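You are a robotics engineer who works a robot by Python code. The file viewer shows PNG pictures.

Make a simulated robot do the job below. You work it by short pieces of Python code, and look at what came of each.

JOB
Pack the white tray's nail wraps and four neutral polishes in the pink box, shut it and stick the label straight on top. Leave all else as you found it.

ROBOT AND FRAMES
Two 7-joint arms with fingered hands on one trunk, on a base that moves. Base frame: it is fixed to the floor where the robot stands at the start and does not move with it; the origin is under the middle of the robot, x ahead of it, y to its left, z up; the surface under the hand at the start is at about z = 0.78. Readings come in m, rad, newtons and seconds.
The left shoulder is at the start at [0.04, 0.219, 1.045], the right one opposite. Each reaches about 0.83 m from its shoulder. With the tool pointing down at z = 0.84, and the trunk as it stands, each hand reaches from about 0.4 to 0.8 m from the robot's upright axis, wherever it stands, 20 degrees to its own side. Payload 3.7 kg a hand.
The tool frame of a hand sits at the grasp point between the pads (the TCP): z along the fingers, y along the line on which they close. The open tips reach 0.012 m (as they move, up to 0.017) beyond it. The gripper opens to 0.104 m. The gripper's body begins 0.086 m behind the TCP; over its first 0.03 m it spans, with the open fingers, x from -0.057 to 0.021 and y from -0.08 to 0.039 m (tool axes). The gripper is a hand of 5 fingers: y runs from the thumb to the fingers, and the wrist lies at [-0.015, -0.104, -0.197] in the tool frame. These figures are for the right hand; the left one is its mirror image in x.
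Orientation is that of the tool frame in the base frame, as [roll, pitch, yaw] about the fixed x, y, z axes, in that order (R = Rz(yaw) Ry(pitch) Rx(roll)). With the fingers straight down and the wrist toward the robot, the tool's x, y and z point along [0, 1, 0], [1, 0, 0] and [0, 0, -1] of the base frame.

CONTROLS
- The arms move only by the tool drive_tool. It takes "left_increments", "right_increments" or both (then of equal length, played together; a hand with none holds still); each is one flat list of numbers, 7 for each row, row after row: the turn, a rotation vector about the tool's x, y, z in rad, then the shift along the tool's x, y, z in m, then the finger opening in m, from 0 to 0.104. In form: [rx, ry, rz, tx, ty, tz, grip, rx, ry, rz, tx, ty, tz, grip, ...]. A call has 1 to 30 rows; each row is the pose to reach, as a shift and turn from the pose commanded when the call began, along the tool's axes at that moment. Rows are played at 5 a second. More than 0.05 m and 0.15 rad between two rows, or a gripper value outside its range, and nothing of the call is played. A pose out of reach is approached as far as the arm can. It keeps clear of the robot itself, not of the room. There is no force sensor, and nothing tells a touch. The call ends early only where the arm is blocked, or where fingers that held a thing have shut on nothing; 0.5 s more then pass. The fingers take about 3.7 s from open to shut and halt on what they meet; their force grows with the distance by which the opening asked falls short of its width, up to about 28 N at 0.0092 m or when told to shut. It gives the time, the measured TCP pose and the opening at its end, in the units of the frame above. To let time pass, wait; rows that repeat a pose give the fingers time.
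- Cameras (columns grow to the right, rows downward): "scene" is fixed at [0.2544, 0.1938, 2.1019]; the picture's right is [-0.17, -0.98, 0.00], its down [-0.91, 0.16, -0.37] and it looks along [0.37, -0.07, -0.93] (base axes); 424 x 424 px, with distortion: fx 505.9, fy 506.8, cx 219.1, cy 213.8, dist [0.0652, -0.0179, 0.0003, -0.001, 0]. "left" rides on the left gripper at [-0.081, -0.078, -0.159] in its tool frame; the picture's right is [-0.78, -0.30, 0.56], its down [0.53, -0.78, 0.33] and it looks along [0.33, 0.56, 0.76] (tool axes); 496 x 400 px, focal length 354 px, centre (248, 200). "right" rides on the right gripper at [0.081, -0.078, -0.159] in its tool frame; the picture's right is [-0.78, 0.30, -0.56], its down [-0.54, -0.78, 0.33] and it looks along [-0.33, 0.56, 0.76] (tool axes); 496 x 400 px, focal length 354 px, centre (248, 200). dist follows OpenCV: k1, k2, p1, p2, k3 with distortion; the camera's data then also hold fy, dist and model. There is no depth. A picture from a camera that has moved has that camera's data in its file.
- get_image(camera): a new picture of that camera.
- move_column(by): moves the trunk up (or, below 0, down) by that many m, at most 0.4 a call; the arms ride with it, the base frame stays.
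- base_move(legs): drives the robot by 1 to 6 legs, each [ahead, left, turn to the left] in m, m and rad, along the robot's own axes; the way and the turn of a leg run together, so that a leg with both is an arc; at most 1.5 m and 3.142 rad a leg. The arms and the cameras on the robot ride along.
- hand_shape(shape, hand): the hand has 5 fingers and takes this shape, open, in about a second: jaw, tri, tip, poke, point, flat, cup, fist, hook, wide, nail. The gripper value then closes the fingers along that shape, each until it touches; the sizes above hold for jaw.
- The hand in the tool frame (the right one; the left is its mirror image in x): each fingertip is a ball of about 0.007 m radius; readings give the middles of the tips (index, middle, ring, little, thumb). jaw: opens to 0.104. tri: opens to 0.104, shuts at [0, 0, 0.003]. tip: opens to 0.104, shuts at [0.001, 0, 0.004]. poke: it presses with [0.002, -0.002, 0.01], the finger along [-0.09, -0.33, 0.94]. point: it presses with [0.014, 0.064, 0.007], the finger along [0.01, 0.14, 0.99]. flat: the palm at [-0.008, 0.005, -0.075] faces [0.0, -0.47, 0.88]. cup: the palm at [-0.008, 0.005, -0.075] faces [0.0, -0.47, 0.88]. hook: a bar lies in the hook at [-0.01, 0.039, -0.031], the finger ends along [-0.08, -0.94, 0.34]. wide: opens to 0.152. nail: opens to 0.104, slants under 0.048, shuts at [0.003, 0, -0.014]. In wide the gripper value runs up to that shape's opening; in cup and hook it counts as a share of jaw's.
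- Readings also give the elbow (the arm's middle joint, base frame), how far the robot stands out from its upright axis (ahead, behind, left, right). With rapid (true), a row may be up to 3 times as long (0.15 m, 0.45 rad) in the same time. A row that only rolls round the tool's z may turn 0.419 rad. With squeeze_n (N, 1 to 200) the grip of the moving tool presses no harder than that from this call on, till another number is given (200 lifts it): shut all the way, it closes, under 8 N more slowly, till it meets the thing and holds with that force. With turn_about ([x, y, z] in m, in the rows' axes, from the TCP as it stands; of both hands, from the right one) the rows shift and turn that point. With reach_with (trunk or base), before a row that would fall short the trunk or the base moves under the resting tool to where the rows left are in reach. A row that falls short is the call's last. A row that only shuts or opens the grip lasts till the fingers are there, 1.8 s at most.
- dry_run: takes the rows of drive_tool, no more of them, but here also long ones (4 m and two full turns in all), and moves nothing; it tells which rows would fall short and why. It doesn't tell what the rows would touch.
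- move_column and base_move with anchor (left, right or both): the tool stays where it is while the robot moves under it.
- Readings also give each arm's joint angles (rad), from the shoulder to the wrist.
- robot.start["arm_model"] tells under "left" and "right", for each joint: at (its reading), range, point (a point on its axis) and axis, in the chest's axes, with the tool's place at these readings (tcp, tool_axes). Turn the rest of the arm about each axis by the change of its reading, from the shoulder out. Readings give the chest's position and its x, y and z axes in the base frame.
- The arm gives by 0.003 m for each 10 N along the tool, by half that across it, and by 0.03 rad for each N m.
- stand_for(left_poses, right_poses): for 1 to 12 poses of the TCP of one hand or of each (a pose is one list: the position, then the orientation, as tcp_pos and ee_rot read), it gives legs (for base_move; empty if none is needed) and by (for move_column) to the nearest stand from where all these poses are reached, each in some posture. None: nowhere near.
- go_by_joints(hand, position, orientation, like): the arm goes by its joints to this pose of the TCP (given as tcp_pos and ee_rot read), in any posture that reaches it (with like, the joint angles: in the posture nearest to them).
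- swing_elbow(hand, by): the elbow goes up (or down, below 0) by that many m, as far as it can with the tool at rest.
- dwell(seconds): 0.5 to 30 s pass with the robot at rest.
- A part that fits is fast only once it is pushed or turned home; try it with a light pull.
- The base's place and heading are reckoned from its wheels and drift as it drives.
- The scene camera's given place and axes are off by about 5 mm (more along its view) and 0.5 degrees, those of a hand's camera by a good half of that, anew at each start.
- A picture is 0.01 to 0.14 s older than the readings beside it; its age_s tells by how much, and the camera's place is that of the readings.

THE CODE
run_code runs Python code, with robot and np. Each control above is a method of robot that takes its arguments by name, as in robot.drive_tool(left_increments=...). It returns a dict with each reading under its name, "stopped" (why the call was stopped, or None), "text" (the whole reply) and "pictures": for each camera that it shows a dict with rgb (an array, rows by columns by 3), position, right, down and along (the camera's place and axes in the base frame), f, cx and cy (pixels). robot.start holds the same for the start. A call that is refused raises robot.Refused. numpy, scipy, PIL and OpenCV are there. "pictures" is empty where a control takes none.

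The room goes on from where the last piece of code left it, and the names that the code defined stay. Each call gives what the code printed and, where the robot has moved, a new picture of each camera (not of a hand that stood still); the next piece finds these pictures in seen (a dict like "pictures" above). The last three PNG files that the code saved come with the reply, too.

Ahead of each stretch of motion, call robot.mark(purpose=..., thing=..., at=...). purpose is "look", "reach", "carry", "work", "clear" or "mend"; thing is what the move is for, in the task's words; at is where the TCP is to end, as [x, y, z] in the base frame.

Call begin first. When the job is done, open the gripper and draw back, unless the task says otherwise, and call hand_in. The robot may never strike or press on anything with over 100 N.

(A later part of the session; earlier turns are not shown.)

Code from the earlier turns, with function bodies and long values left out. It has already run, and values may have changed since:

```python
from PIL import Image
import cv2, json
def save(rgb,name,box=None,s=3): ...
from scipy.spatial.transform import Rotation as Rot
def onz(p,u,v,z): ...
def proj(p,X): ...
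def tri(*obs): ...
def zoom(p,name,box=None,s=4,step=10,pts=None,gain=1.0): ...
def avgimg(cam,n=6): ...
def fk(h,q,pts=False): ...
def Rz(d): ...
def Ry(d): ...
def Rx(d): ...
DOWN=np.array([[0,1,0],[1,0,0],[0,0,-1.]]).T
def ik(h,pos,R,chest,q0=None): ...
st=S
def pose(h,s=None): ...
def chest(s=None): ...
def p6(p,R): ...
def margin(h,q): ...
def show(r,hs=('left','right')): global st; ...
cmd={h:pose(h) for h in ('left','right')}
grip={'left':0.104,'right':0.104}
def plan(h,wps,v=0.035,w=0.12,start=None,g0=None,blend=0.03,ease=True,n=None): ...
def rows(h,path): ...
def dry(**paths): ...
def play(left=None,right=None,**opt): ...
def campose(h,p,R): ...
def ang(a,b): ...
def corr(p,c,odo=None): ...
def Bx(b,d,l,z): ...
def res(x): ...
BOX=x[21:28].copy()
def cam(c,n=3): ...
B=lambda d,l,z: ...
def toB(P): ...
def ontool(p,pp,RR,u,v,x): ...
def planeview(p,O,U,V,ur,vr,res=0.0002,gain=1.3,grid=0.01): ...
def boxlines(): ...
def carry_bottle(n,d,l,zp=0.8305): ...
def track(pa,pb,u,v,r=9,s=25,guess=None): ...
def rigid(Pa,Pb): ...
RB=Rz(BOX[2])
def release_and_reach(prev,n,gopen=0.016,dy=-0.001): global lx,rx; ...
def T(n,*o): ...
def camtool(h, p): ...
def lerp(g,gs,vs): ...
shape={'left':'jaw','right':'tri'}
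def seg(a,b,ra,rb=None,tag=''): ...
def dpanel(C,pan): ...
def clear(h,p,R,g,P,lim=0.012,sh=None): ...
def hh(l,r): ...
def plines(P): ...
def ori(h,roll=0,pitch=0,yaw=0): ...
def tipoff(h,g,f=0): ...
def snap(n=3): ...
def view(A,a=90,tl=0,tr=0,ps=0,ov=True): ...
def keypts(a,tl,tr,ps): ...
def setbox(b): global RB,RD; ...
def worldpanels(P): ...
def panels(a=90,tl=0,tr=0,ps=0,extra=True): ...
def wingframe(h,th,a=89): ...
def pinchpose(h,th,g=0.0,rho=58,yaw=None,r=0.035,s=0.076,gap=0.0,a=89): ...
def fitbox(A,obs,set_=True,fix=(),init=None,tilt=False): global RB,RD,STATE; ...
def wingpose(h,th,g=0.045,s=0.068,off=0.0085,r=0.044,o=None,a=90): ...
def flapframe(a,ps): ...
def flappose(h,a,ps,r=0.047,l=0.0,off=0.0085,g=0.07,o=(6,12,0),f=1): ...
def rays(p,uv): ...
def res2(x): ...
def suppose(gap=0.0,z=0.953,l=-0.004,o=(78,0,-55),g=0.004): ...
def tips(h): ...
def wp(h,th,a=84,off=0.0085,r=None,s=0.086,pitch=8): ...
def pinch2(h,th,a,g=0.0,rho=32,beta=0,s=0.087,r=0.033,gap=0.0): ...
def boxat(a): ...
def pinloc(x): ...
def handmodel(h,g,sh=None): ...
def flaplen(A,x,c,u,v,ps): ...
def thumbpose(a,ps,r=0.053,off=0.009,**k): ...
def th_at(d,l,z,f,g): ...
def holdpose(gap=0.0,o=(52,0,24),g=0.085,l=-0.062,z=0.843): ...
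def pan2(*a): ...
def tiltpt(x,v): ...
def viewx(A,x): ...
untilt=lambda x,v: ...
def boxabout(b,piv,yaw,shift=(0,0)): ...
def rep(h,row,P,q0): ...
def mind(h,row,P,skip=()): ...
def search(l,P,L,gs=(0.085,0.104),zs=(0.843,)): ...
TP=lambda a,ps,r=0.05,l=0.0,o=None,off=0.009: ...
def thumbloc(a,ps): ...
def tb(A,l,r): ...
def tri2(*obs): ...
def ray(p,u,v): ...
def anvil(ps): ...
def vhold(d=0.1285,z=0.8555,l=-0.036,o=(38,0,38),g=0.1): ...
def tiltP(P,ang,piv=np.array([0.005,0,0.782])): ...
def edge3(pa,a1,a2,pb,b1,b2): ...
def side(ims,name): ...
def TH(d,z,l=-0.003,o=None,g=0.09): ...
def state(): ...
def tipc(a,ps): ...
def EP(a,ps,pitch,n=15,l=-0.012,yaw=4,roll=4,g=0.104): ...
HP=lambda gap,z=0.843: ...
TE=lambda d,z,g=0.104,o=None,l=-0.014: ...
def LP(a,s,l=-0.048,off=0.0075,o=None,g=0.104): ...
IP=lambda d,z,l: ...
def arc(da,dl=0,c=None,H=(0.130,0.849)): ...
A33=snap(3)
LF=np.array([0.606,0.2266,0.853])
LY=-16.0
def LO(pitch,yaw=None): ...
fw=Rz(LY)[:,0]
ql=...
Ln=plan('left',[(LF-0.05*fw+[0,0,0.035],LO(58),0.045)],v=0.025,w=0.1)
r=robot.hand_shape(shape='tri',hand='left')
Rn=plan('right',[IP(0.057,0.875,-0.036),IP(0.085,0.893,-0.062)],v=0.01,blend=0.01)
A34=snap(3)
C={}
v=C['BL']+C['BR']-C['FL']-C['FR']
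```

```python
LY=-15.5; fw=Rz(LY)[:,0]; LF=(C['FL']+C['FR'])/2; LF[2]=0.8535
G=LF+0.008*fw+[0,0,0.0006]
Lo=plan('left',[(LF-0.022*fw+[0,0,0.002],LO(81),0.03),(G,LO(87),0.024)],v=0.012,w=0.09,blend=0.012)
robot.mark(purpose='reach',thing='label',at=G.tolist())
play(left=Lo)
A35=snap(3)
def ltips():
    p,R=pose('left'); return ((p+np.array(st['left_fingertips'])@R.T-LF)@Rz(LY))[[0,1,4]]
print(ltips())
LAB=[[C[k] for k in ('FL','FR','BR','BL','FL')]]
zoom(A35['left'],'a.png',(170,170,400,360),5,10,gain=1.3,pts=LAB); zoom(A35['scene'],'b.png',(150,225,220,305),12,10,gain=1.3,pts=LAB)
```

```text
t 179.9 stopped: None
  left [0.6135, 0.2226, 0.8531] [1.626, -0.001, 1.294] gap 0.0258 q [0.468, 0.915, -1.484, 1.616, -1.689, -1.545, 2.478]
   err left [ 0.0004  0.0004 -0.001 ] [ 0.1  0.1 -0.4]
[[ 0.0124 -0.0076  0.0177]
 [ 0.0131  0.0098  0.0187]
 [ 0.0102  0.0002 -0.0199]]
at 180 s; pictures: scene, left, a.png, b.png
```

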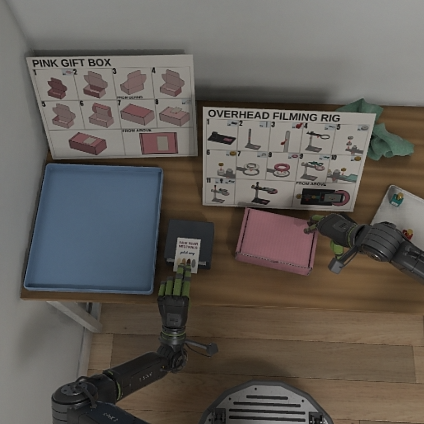

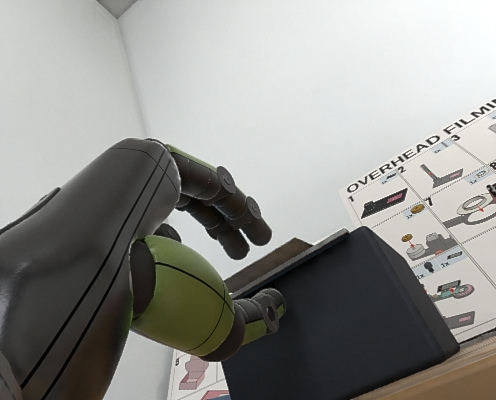

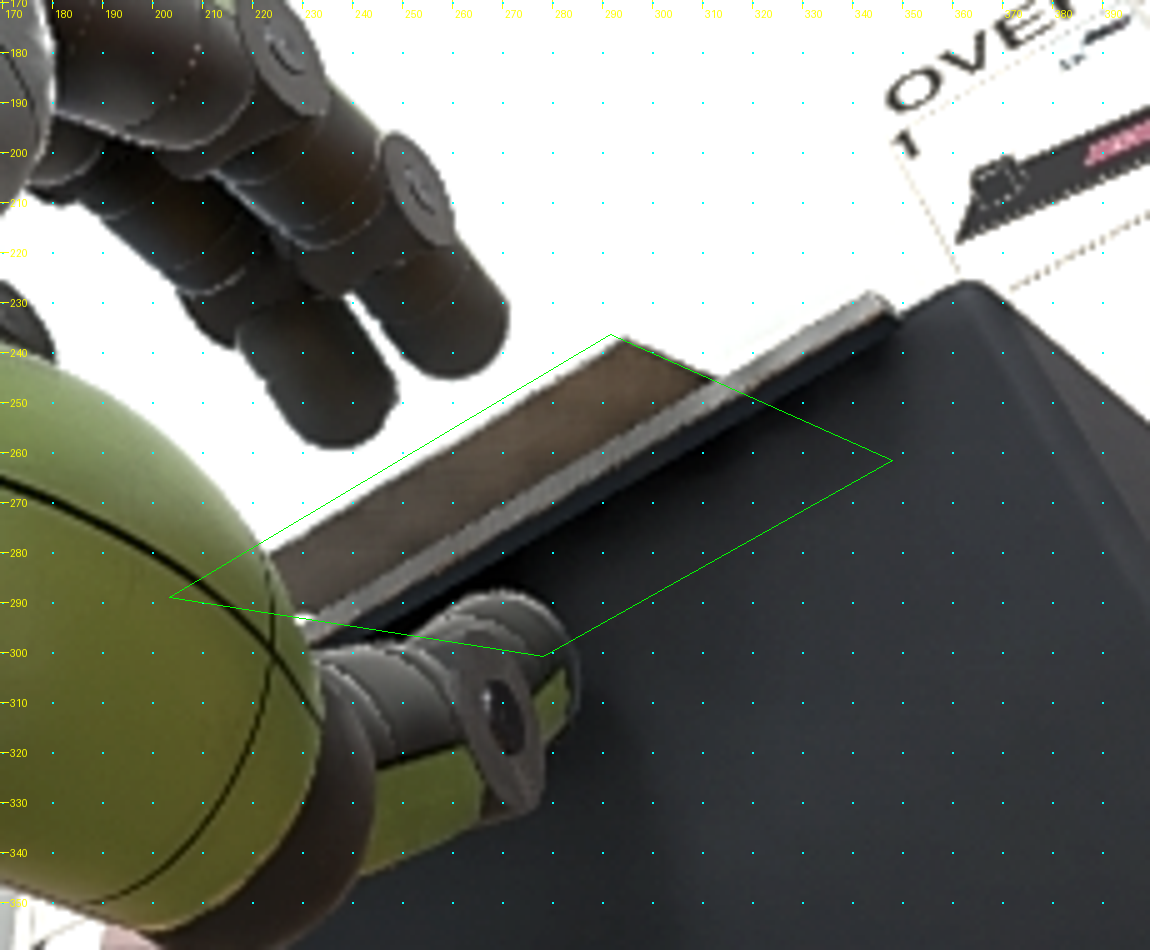

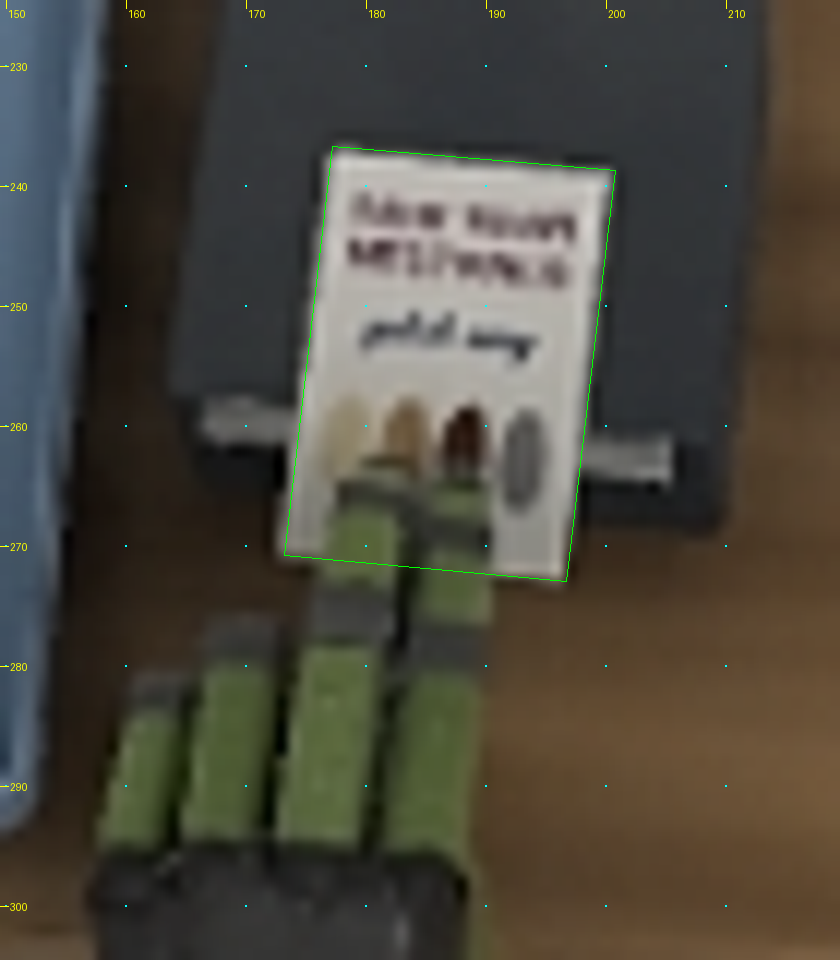

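```python
p,R=cmd['left']
play(left=[(p,R,0.0),(p,R,0.0)],squeeze_n=12)
print(ltips())
A36=snap(2)
zoom(A36['left'],'a.png',(170,170,400,360),4,10,gain=1.3,pts=LAB)
assert st['left_finger_gap']<0.004
Lp=plan('left',[(p-0.012*fw+[0,0,0.005],R,0.0),(p-0.022*fw+[0,0,0.022],R,0.0)],v=0.006,blend=0.008)
robot.mark(purpose='carry',thing='label',at=B(0.03,-0.015,0.88).tolist())
play(left=Lp)
A37=snap(3)
zoom(A37['left'],'b.png',(170,190,420,400),4,10,gain=1.3,pts=LAB); zoom(A37['scene'],'c.png',(150,210,220,305),10,10,gain=1.3,pts=LAB)
```

```text
t 181.8 stopped: None
  left [0.6133, 0.2208, 0.8541] [1.626, 0.001, 1.298] gap 0.0 q [0.468, 0.915, -1.484, 1.618, -1.688, -1.545, 2.477]
   err left [ 0.0002 -0.0014 -0.    ] [-0.   0.2 -0.1]
[[ 0.0141 -0.01    0.0059]
 [ 0.0114  0.0071  0.0064]
 [ 0.01   -0.0014 -0.006 ]]
t 183.5 stopped: None
  left [0.5912, 0.2276, 0.8748] [1.629, 0.0, 1.296] gap 0.0 q [0.442, 0.995, -1.482, 1.761, -1.695, -1.553, 2.414]
   err left [-0.0007 -0.0005 -0.0013] [ 0.1  0.3 -0.2]
at 184 s; pictures: scene, left, a.png, b.png, c.png
```

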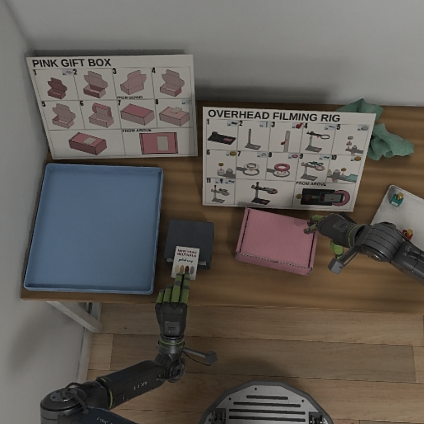

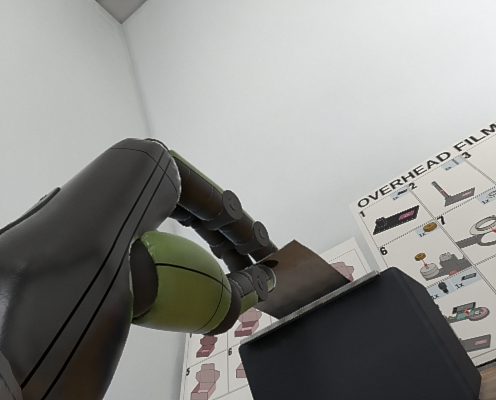

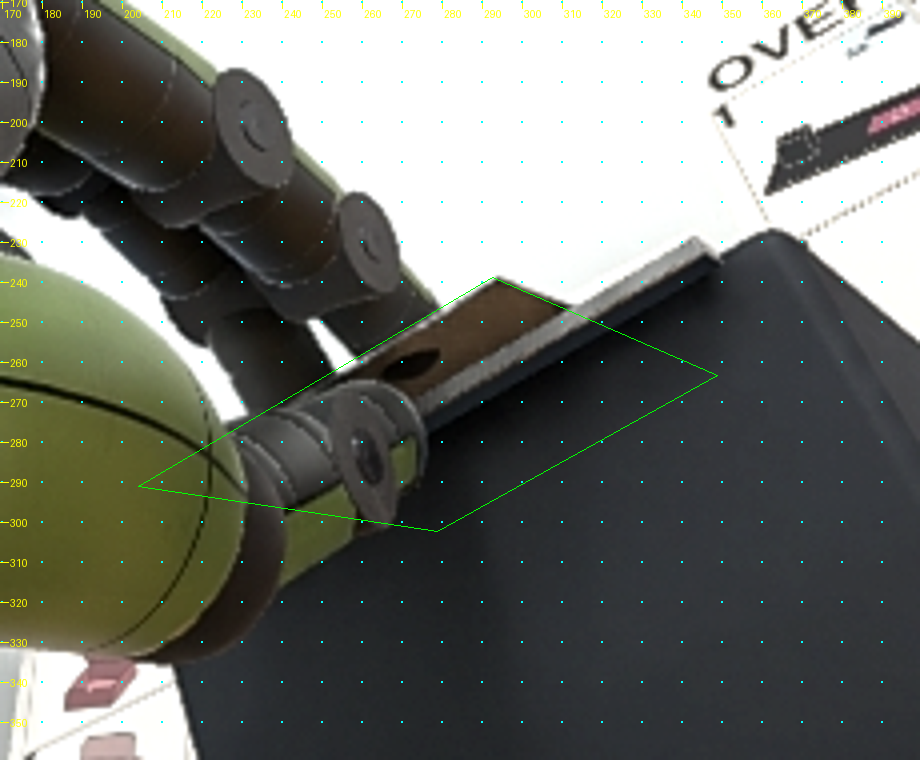

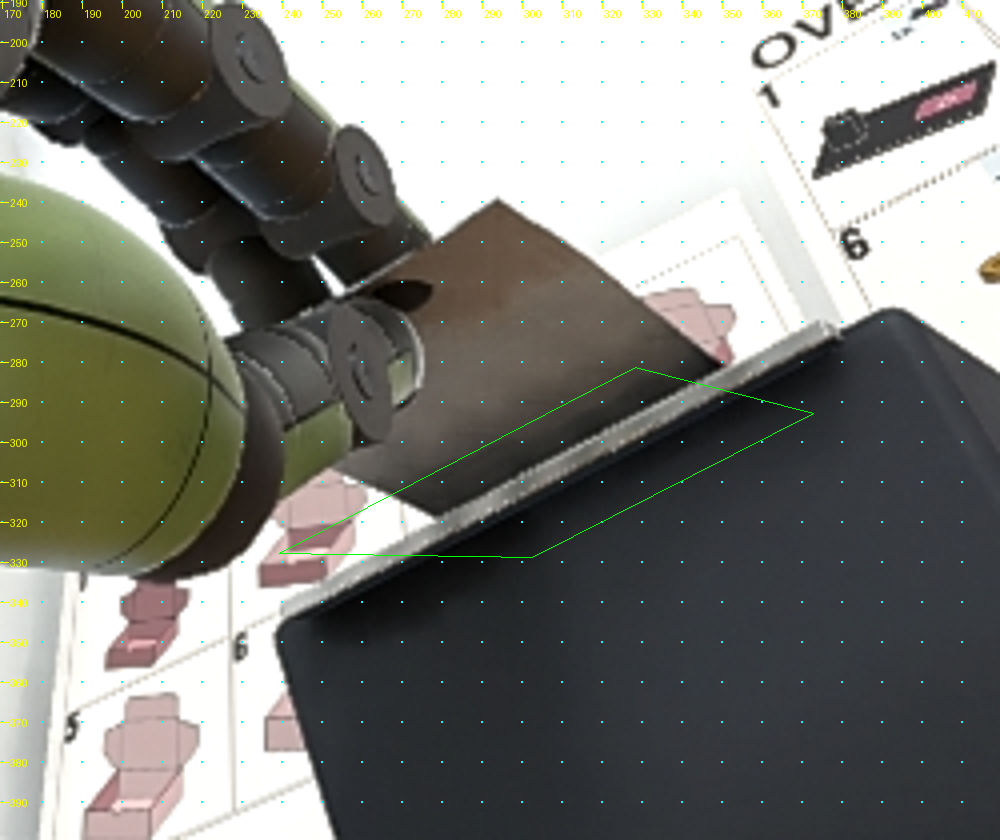

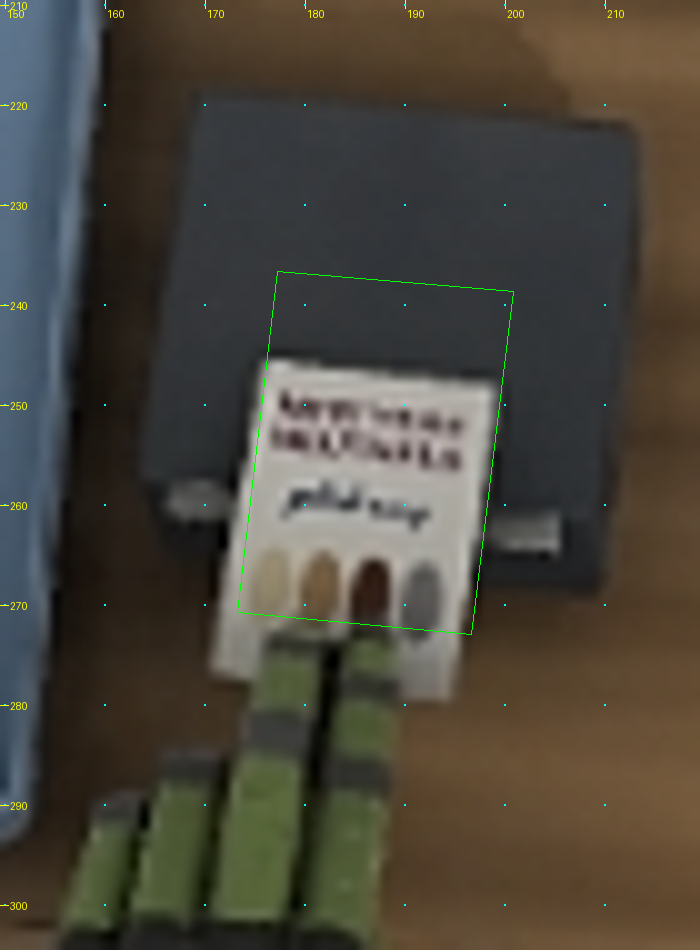

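```python
p,R=cmd['left']; lf=Rz(LY)[:,1]
Lq=plan('left',[(p-0.008*fw+[0,0,0.04],R,0.0),(p-0.012*fw-0.09*lf+[0,0,0.052],LO(85,-18),0.0)],v=0.014,blend=0.02)
play(left=Lq)
A38=snap(3)
zoom(A38['left'],'a.png',(170,190,420,400),4,10,gain=1.3); zoom(A38['scene'],'b.png',(180,200,330,305),8,10,gain=1.3)
```

```text
t 186.1 stopped: None
  left [0.5569, 0.1452, 0.9271] [1.657, -0.002, 1.262] gap 0.0 q [0.471, 0.92, -1.482, 2.035, -1.653, -1.456, 2.086]
   err left [ 0.0006  0.0007 -0.001 ] [ 0.1 -0.1  0.3]
at 186 s; pictures: scene, left, a.png, b.png
```

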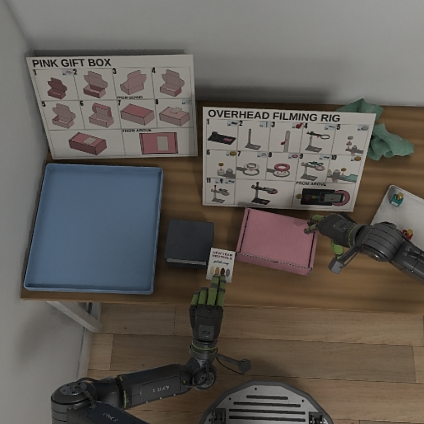

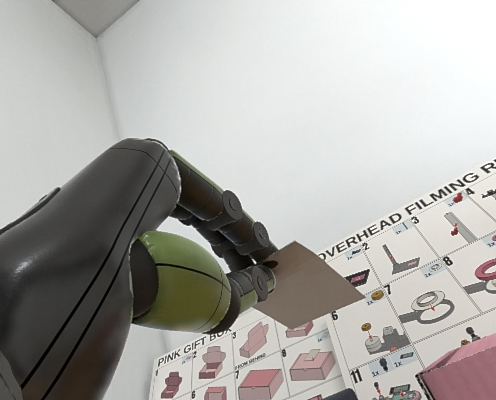

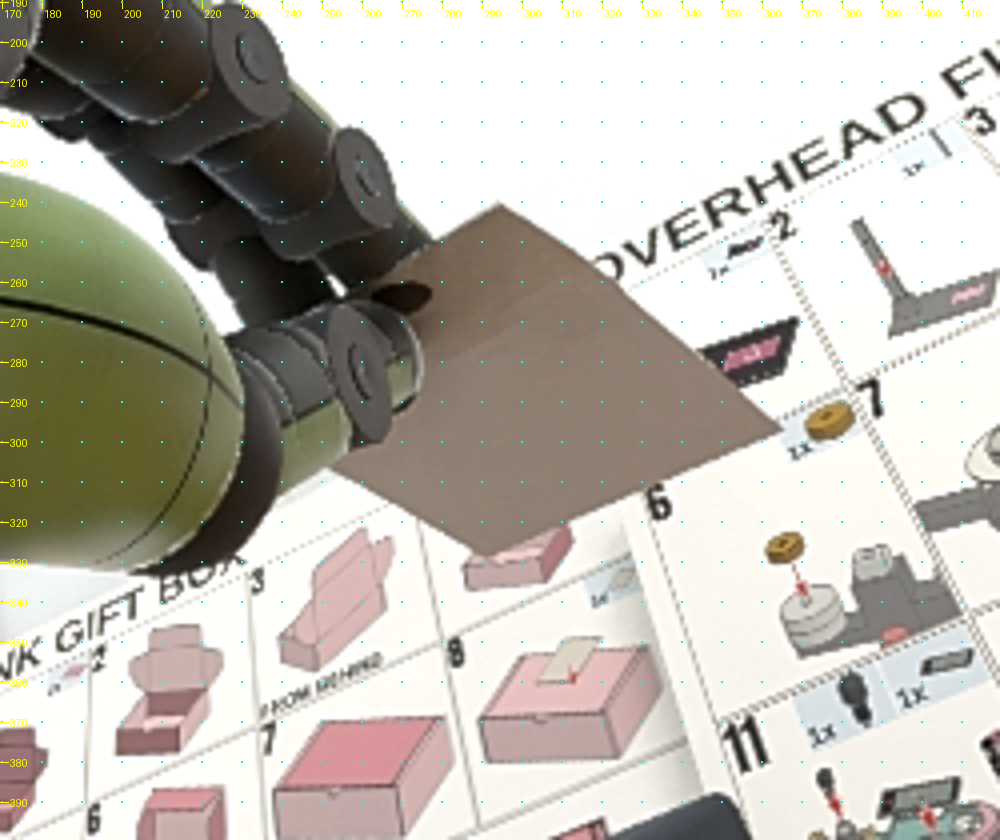

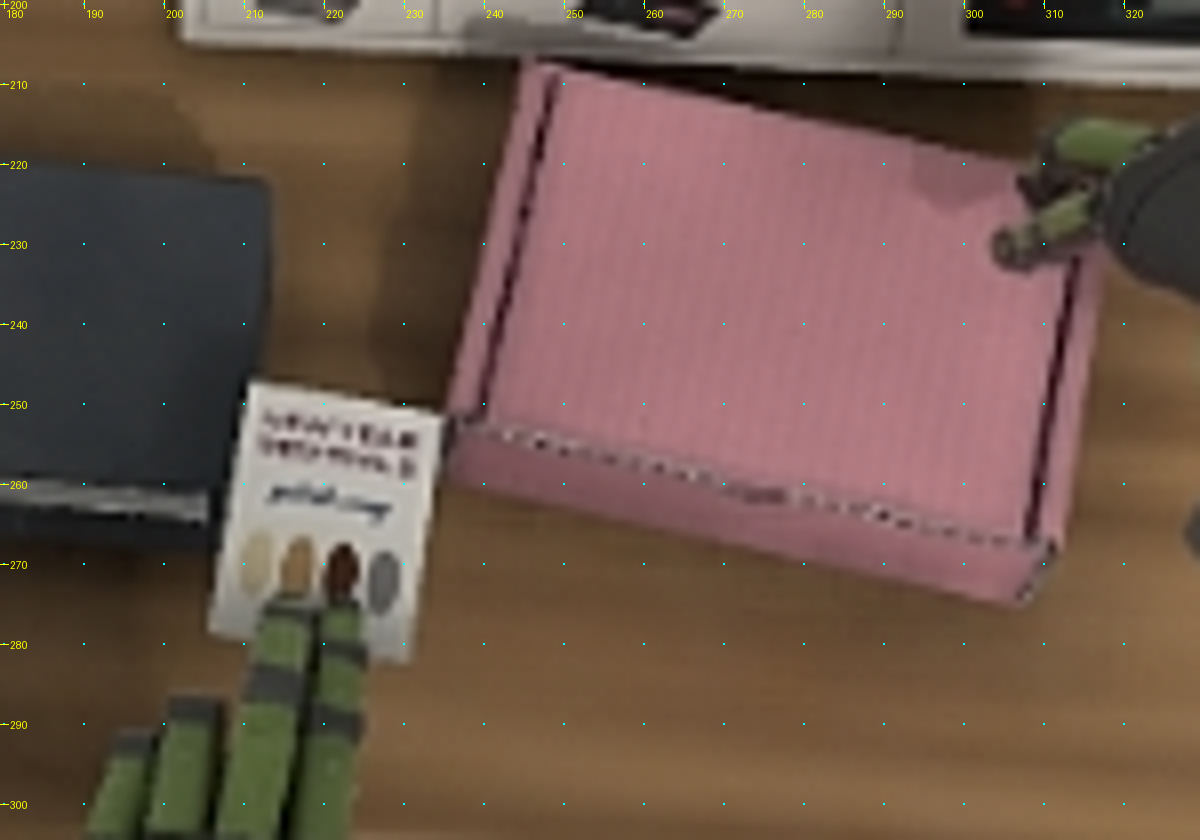

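```python
p,R=pose('left'); LT={}
for n,l,s in [('FR',(294.5,240),(230.6,282.3)),('BR',(365,296.5),(235,251.2)),('BL',(291,328.5),(210.4,247))]:
    X,e=tri((A38['left'],*l),(A38['scene'],*s)); LT[n]=(X-p)@R; print(n,X,e,LT[n])
print(np.linalg.norm(LT['BR']-LT['BL']),np.linalg.norm(LT['BR']-LT['FR']))
from scipy.ndimage import map_coordinates
def darkline(pic,z,l0,d0=0.015,d1=0.118,w=0.007):
    g=pic['rgb'].astype(float).mean(2); out=[]
    for d in np.linspace(d0,d1,25):
        ls=np.linspace(l0-w,l0+w,57); uv=proj(pic,np.array([B(d,l,z) for l in ls])); v=map_coordinates(g,[uv[:,1],uv[:,0]],order=1)
        wgt=np.clip((np.median(v)+v.min())/2-v,0,None); out.append((d,(ls*wgt).sum()/wgt.sum()))
    out=np.array(out); k=np.polyfit(out[:,0],out[:,1],1); return np.degrees(np.arctan(k[0])).round(2),np.polyval(k,0.065).round(4)
for l0 in (-0.088,0.093): print('right',darkline(A38['right'],0.85,l0),'scene',darkline(A38['scene'],0.85,l0,d1=0.09))
print(toB(np.array([onz(A34['right'],u,v,0.85) for u,v in [(300.5,234.5),(226,21),(135,287),(68.5,3),(137.5,276)]])))
```

```text
FR [0.5407 0.1193 0.927 ] [0.0003, 0.0003] [-0.0296 -0.0007 -0.0075]
BR [0.6227 0.0929 0.9009] [0.0001, 0.0001] [-0.0299 -0.0193  0.0805]
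BL [0.6431 0.1503 0.9044] [0.0011, 0.0011] [ 0.031  -0.0158  0.0822]
0.06105470129889919 0.08997171704239354
right (np.float64(-0.88), np.float64(-0.0871)) scene (np.float64(-1.04), np.float64(-0.0878))
right (np.float64(-0.07), np.float64(0.0915)) scene (np.float64(-1.28), np.float64(0.0918))
[[ 0.1346 -0.0982  0.85  ]
 [ 0.1387  0.1017  0.85  ]
 [ 0.0026 -0.0977  0.85  ]
 [ 0.0103  0.1018  0.85  ]
 [ 0.0057 -0.092   0.85  ]]
at 186 s; pictures: none, as the robot has not moved
```

```python
c=B(0.0705,0.002,0); yaw=BOX[2]-1.0; b10=np.r_[c[:2]-(Rz(yaw)@[0.065,0,0])[:2],yaw]; setbox(b10); print(b10,B(0.065,0,0))
FE=(LT['BR']+LT['BL'])/2
def LBL(h,pitch=78,d=0.111,l=-0.015,dyaw=0,droll=0):
    R=Rz(BOX[2]+dyaw)@Rx(droll)@Ry(-pitch)@DOWN; return B(d,l,0.8505+h)-R@FE,R,0.0
OP=(-3,-4,48)
def RP(d,l,z,o=None,g=0.104):
    R=ori('right',*(o or OP)); return B(d,l,z)-R@tipoff('right',g,0),R,g
Lr=plan('left',[LBL(0.042,80,d=0.10,l=0.015),LBL(0.014)],v=0.016,blend=0.025)
Rr2=plan('right',[RP(0.106,-0.03,0.893)],v=0.006,w=0.05)
print(len(Lr),len(Rr2))
for i,row in enumerate(Lr): print(toB(row[0]+row[1]@FE),clear('left',*row,pan2(0,90,90,90),0.02),hh(row,Rr2[min(i,len(Rr2)-1)]))
print(toB(LBL(0)[0]),clear('left',*LBL(0),pan2(0,90,90,90),0.02),clear('left',*LBL(0)[:2],0.014,pan2(0,90,90,90),0.02),hh(LBL(0),RP(0.102,-0.015,0.857)))
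print(rep('right',RP(0.102,-0.015,0.857),pan2(0,90,90,90),np.array(st['right_joint angles'])))
dry(left=Lr+[LBL(0)],right=Rr2+[Rr2[-1]]*(len(Lr)-len(Rr2))+[RP(0.102,-0.015,0.857)])
```

```text
[  0.6008  -0.0054 -22.7169] [ 0.6607 -0.0305  0.    ]
14 9
[-0.0132  0.1221  0.9029]  (224, 'f0p', 'cam')
[-0.0015  0.111   0.9019]  (207, 'f0p', 'cam')
[0.0103 0.0999 0.9008]  (190, 'f0t', 'f0p')
[0.022  0.0888 0.8997]  (173, 'f0t', 'palm')
[0.0338 0.0778 0.8986]  (155, 'f0t', 'palm')
[0.0455 0.0667 0.8975]  (138, 'f0t', 'palm')
[0.0572 0.0556 0.8964]  (121, 'f0t', 'palm')
[0.0689 0.0445 0.8954]  (104, 'f0t', 'palm')
[0.0806 0.0334 0.8943]  (88, 'f0t', 'palm')
[0.0921 0.0215 0.8919]  (74, 'f0t', 'palm')
[0.1005 0.0101 0.8866]  (62, 'f0t', 'f0p')
[ 0.1057 -0.0005  0.878 ]  (55, 'f0t', 'f0p')
[ 0.1093 -0.0104  0.8688]  (51, 'f0t', 'f0m')
[ 0.111  -0.015   0.8645] front/thm:16.8 (50, 'f0t', 'f0m')
[ 0.035  -0.0155  0.8846] front/thm:3.2 flap/thm:7.2 lid/thm:7.2 front/tht:9.2 lid/tht:9.7 flap/tht:11.4 front/thenar:14.7 flap/thenar:18.5 lid/thenar:18.5 front/thm:-1.5 flap/thm:2.3 lid/thm:2.3 front/tht:3.2 lid/tht:3.3 flap/tht:5 front/thenar:13.3 flap/thenar:17 lid/thenar:17 (34, 'f0m', 'palm')
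r e0.0000 m(0.87, 1) q[ 1.34  0.47 -1.48  1.51  1.08 -1.03  0.45] | lid/f0t:-1 lid/f1t:-0.1 back/f1t:6 sr/tht:9.8
every row is in reach
left fingertips at the last pose, as now bent (base frame): [[0.628, -0.042, 0.887], [0.634, -0.026, 0.889], [0.576, 0.016, 0.894], [0.576, 0.029, 0.894], [0.628, -0.033, 0.878]]
right fingertips at the last pose, as now bent (base frame): [[0.689, -0.06, 0.859], [0.697, -0.075, 0.858], [0.646, -0.112, 0.923], [0.651, -0.122, 0.93], [0.587, -0.116, 0.868]]
at 186 s; pictures: scene
```

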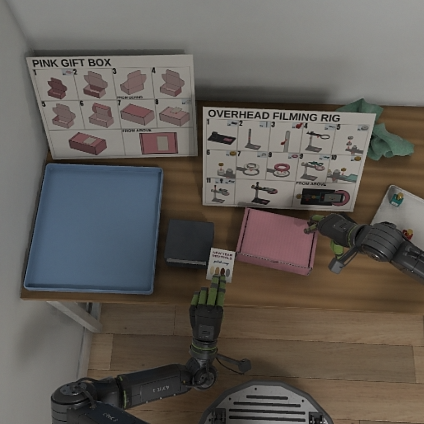

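```python
PL=74
Lr=plan('left',[LBL(0.042,77,d=0.10,l=0.015),LBL(0.014,PL)],v=0.016,blend=0.025)
Rr2=plan('right',[RP(0.108,-0.04,0.893)],v=0.005,w=0.05)
robot.mark(purpose='carry',thing='label',at=LBL(0,PL)[0].tolist())
play(left=Lr,right=Rr2)
A39=snap(3)
def lidview(A,cam_='right',z=0.85,name='c.png',res=0.0002,gain=1.3):
    ds=np.arange(0.145,-0.015,-res); ls=np.arange(0.11,-0.11,-res); D,L=np.meshgrid(ds,ls,indexing='ij')
    W=np.c_[D.ravel(),L.ravel(),np.full(D.size,z)]@RB.T+np.r_[BOX[:2],0]; uv=proj(A[cam_],W).astype(np.float32)
    im=cv2.remap(A[cam_]['rgb'],uv[:,0].reshape(D.shape),uv[:,1].reshape(D.shape),cv2.INTER_CUBIC)
    Image.fromarray(np.clip(im*gain,0,255).astype(np.uint8)).save(name)
zoom(A39['right'],'a.png',(0,0,330,330),3.4,10,gain=1.3); zoom(A39['left'],'b.png',(230,200,496,400),4.4,10,gain=1.2); zoom(A39['scene'],'c.png',(225,195,335,290),10,10,gain=1.3)
```

```text
t 189.9 stopped: None
  left [0.6304, -0.0334, 0.9038] [1.847, 0.0, 1.174] gap 0.0 q [0.672, 0.445, -1.431, 1.712, -1.307, -1.185, 1.901]
  right [0.6356, -0.1169, 0.9012] [-3.071, 0.056, 2.016] gap 0.1029 q [1.412, 0.545, -1.463, 1.574, 1.161, -1.08, 0.414]
   err left [0.0009 0.0009 0.    ] [-0.1 -0.2 -0. ]
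   err right [-0.     -0.      0.0006] [-0.2 -0.   0.2]
at 190 s; pictures: scene, right, left, a.png, b.png, c.png
```

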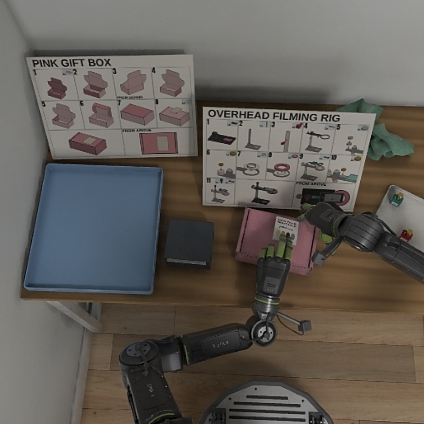

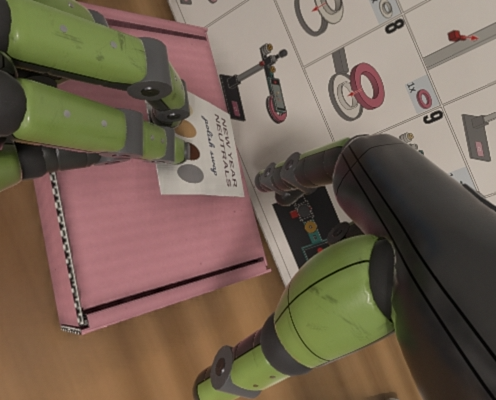

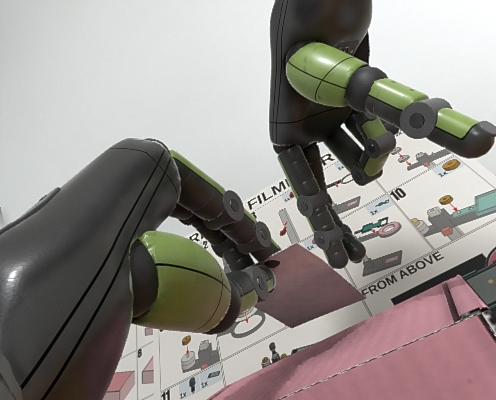

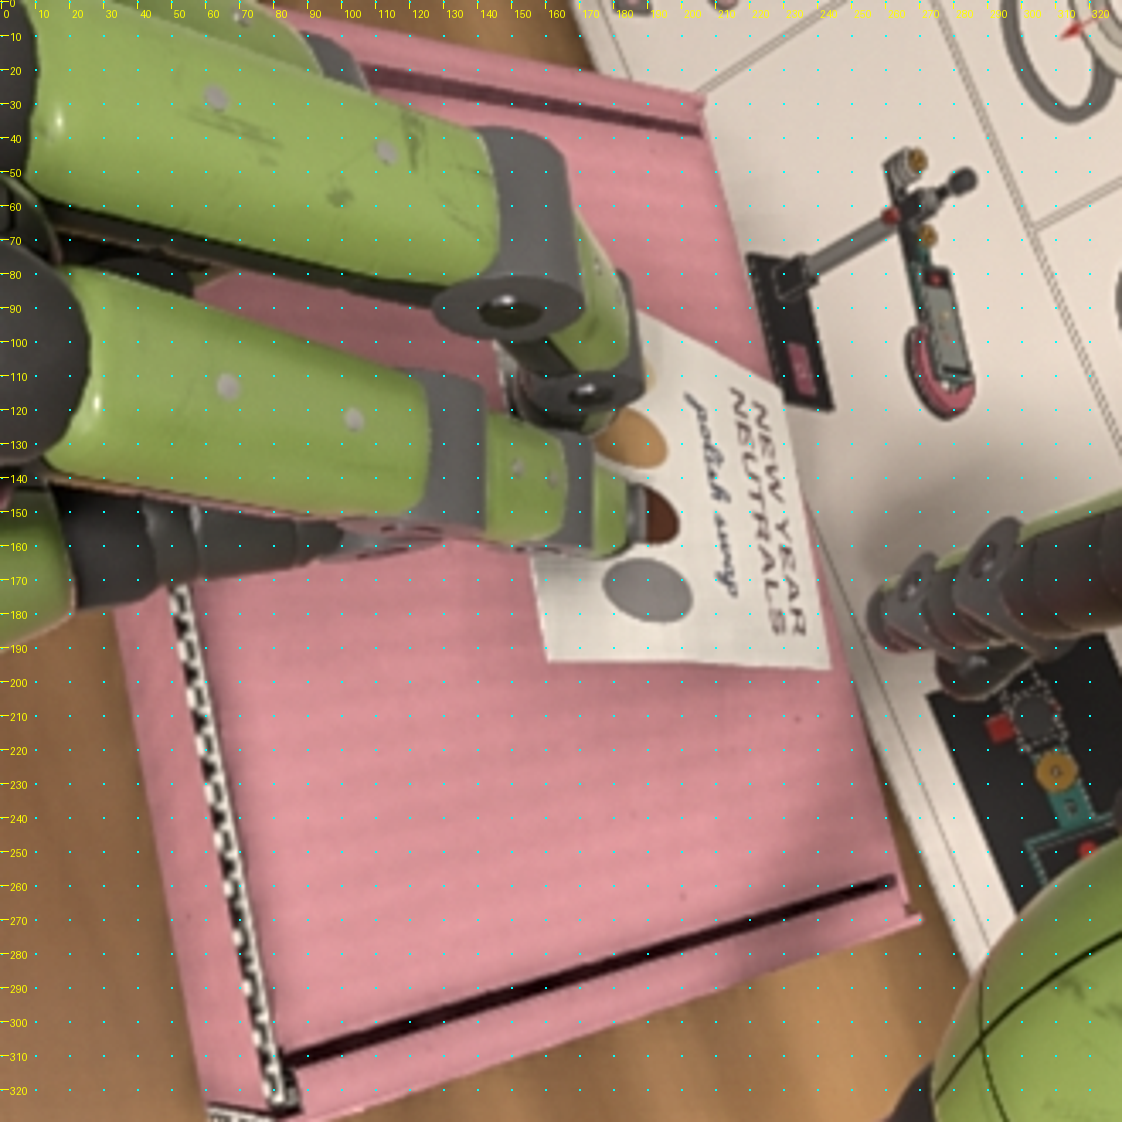

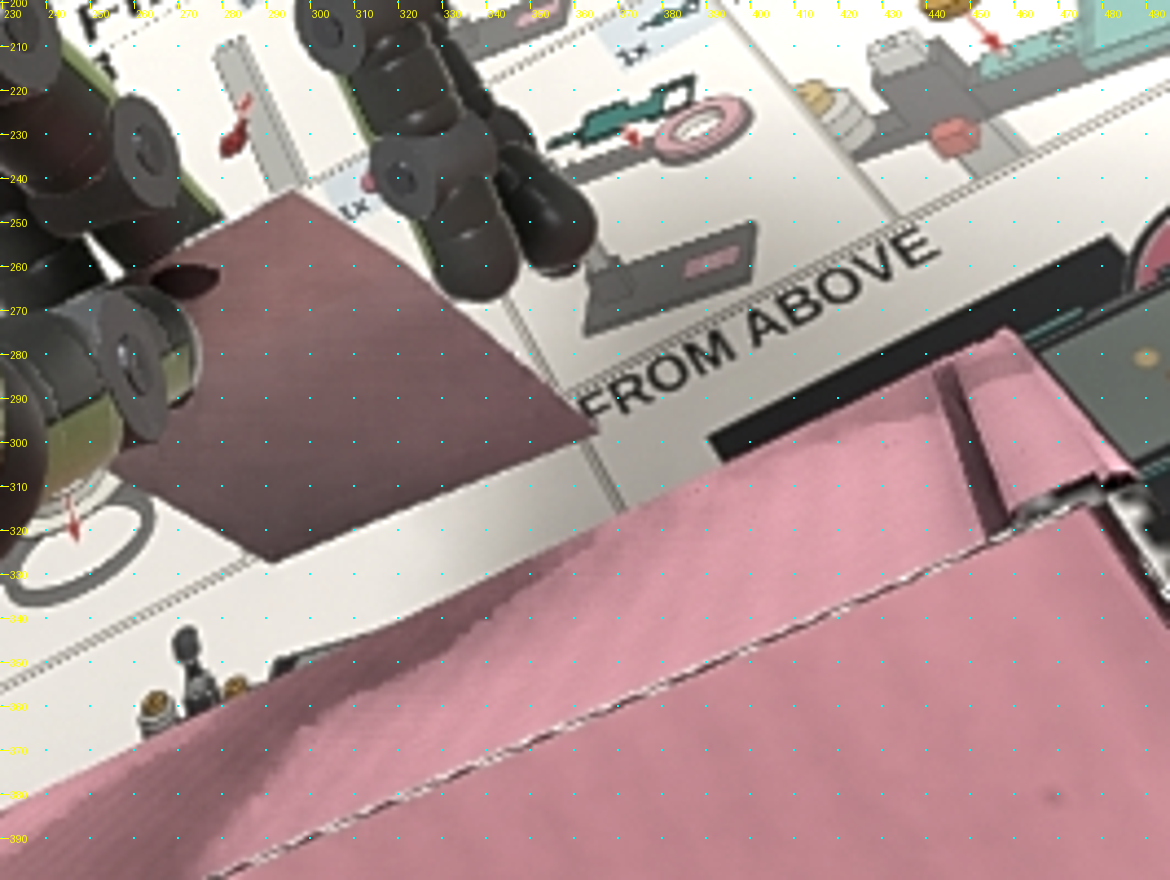

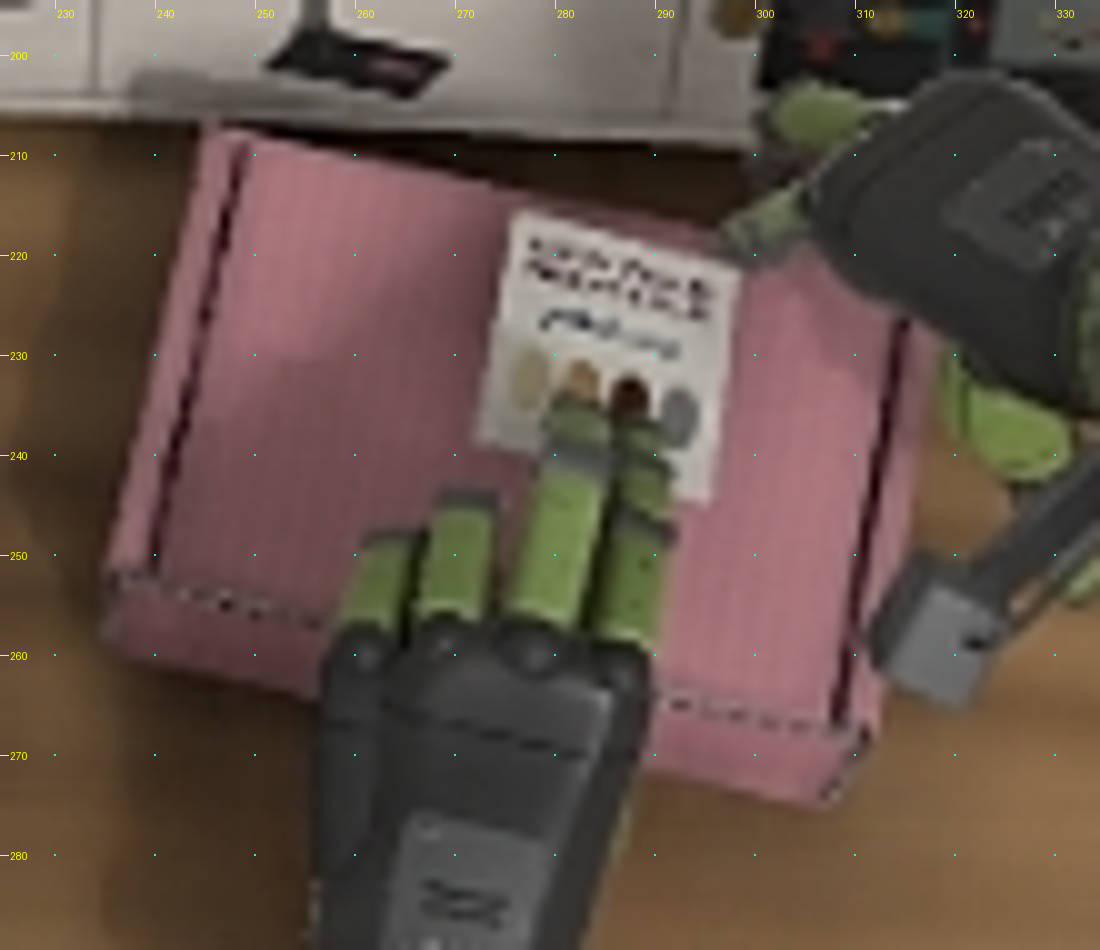

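```python
Q={}
for n,l,r in [('FR',(296,242.3),(160.5,194)),('BR',(366,297.7),(244,196.3)),('BL',(291.5,327.7),(229,112.8)),('BtR',(459,274),(271,270.5)),('slotB',(444,283),(263,258.3))]:
    X,e=tri((A39['left'],*l),(A39['right'],*r)); Q[n]=X; print(n,toB(X),e)
v=RB.T@(Q['BL']-Q['BR']); print(v,np.linalg.norm(v),'yaw',np.degrees(np.arctan2(-v[0],v[1])),'roll',np.degrees(np.arctan2(v[2],v[1])))
w=RB.T@(Q['BR']-Q['FR']); print(w,np.linalg.norm(w),'perp',np.degrees(np.arcsin(v@w/np.linalg.norm(v)/np.linalg.norm(w))))
E=toB(np.array([onz(A39['right'],u,v_,0.85) for u,v_ in [(207,39),(265,257),(55,172),(83,310)]])); print(E, [np.degrees(np.arctan2(-(E[i,0]-E[i+1,0]),E[i,1]-E[i+1,1])) for i in (0,2)])
print(darkline(A39['right'],0.85,-0.089))
print(tips('left')[[0,1,4]])
```

```text
FR [ 0.0317 -0.0451  0.9039] [0.0005, 0.0005]
BR [ 0.1116 -0.0447  0.8624] [0.0003, 0.0003]
BL [0.1143 0.0156 0.8669] [0.0011, 0.0011]
BtR [ 0.1287 -0.1008  0.8494] [0.0005, 0.0005]
slotB [ 0.1247 -0.0904  0.8488] [0.0003, 0.0003]
[0.0027 0.0602 0.0045] 0.060473799172191624 yaw -2.57154996176873 roll 4.26885495100357
[ 0.08    0.0004 -0.0415] 0.09007888705845886 perp 0.5512288822251245
[[ 0.1251  0.0885  0.85  ]
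 [ 0.1259 -0.0895  0.85  ]
 [-0.0007 -0.0134  0.85  ]
 [-0.0001 -0.0889  0.85  ]] [np.float64(0.2563723305191661), np.float64(0.4748944144965759)]
(np.float64(-0.0), np.float64(-0.0899))
[[ 0.0427 -0.0233  0.9063]
 [ 0.0431 -0.0056  0.9084]
 [ 0.0378 -0.0139  0.8975]]
at 190 s; pictures: none, as the robot has not moved
```

```python
vv=(Q['BL']-Q['BR']); vv/=np.linalg.norm(vv); tgt=Rz(BOX[2]+0.25)[:,1]
ax=np.cross(vv,tgt); dR=Rot.from_rotvec(ax/np.linalg.norm(ax)*np.arcsin(np.linalg.norm(ax))).as_matrix()
fe=(Q['BL']+Q['BR'])/2; p,R=cmd['left']
FEc=(fe-p)@R; Rl_=dR@R
LBL2=lambda h,d=0.1095,l=-0.015:(B(d,l,0.8497+h)-Rl_@FEc,Rl_,0.0)
Ls=plan('left',[LBL2(0.0045)],v=0.004,w=0.03)
Rs=plan('right',[RP(0.105,-0.016,0.876)],v=0.008)
play(left=Ls,right=Rs)
A40=snap(3)
zoom(A40['right'],'a.png',(130,80,310,260),6,10,gain=1.3); zoom(A40['left'],'b.png',(260,220,420,360),7,10,gain=1.2)
```

```text
t 191.3 stopped: None
  left [0.6257, -0.0344, 0.8926] [1.847, 0.073, 1.222] gap 0.0 q [0.63, 0.396, -1.417, 1.669, -1.332, -1.246, 1.946]
  right [0.6425, -0.0951, 0.8845] [-3.068, 0.054, 2.015] gap 0.1029 q [1.386, 0.478, -1.475, 1.534, 1.115, -1.066, 0.45]
   err left [-0.0001 -0.0003 -0.0008] [-0.  -0.3 -0.1]
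   err right [ 0.0004 -0.0015  0.0009] [-0.2  0.2  0.2]
at 191 s; pictures: scene, right, left, a.png, b.png
```

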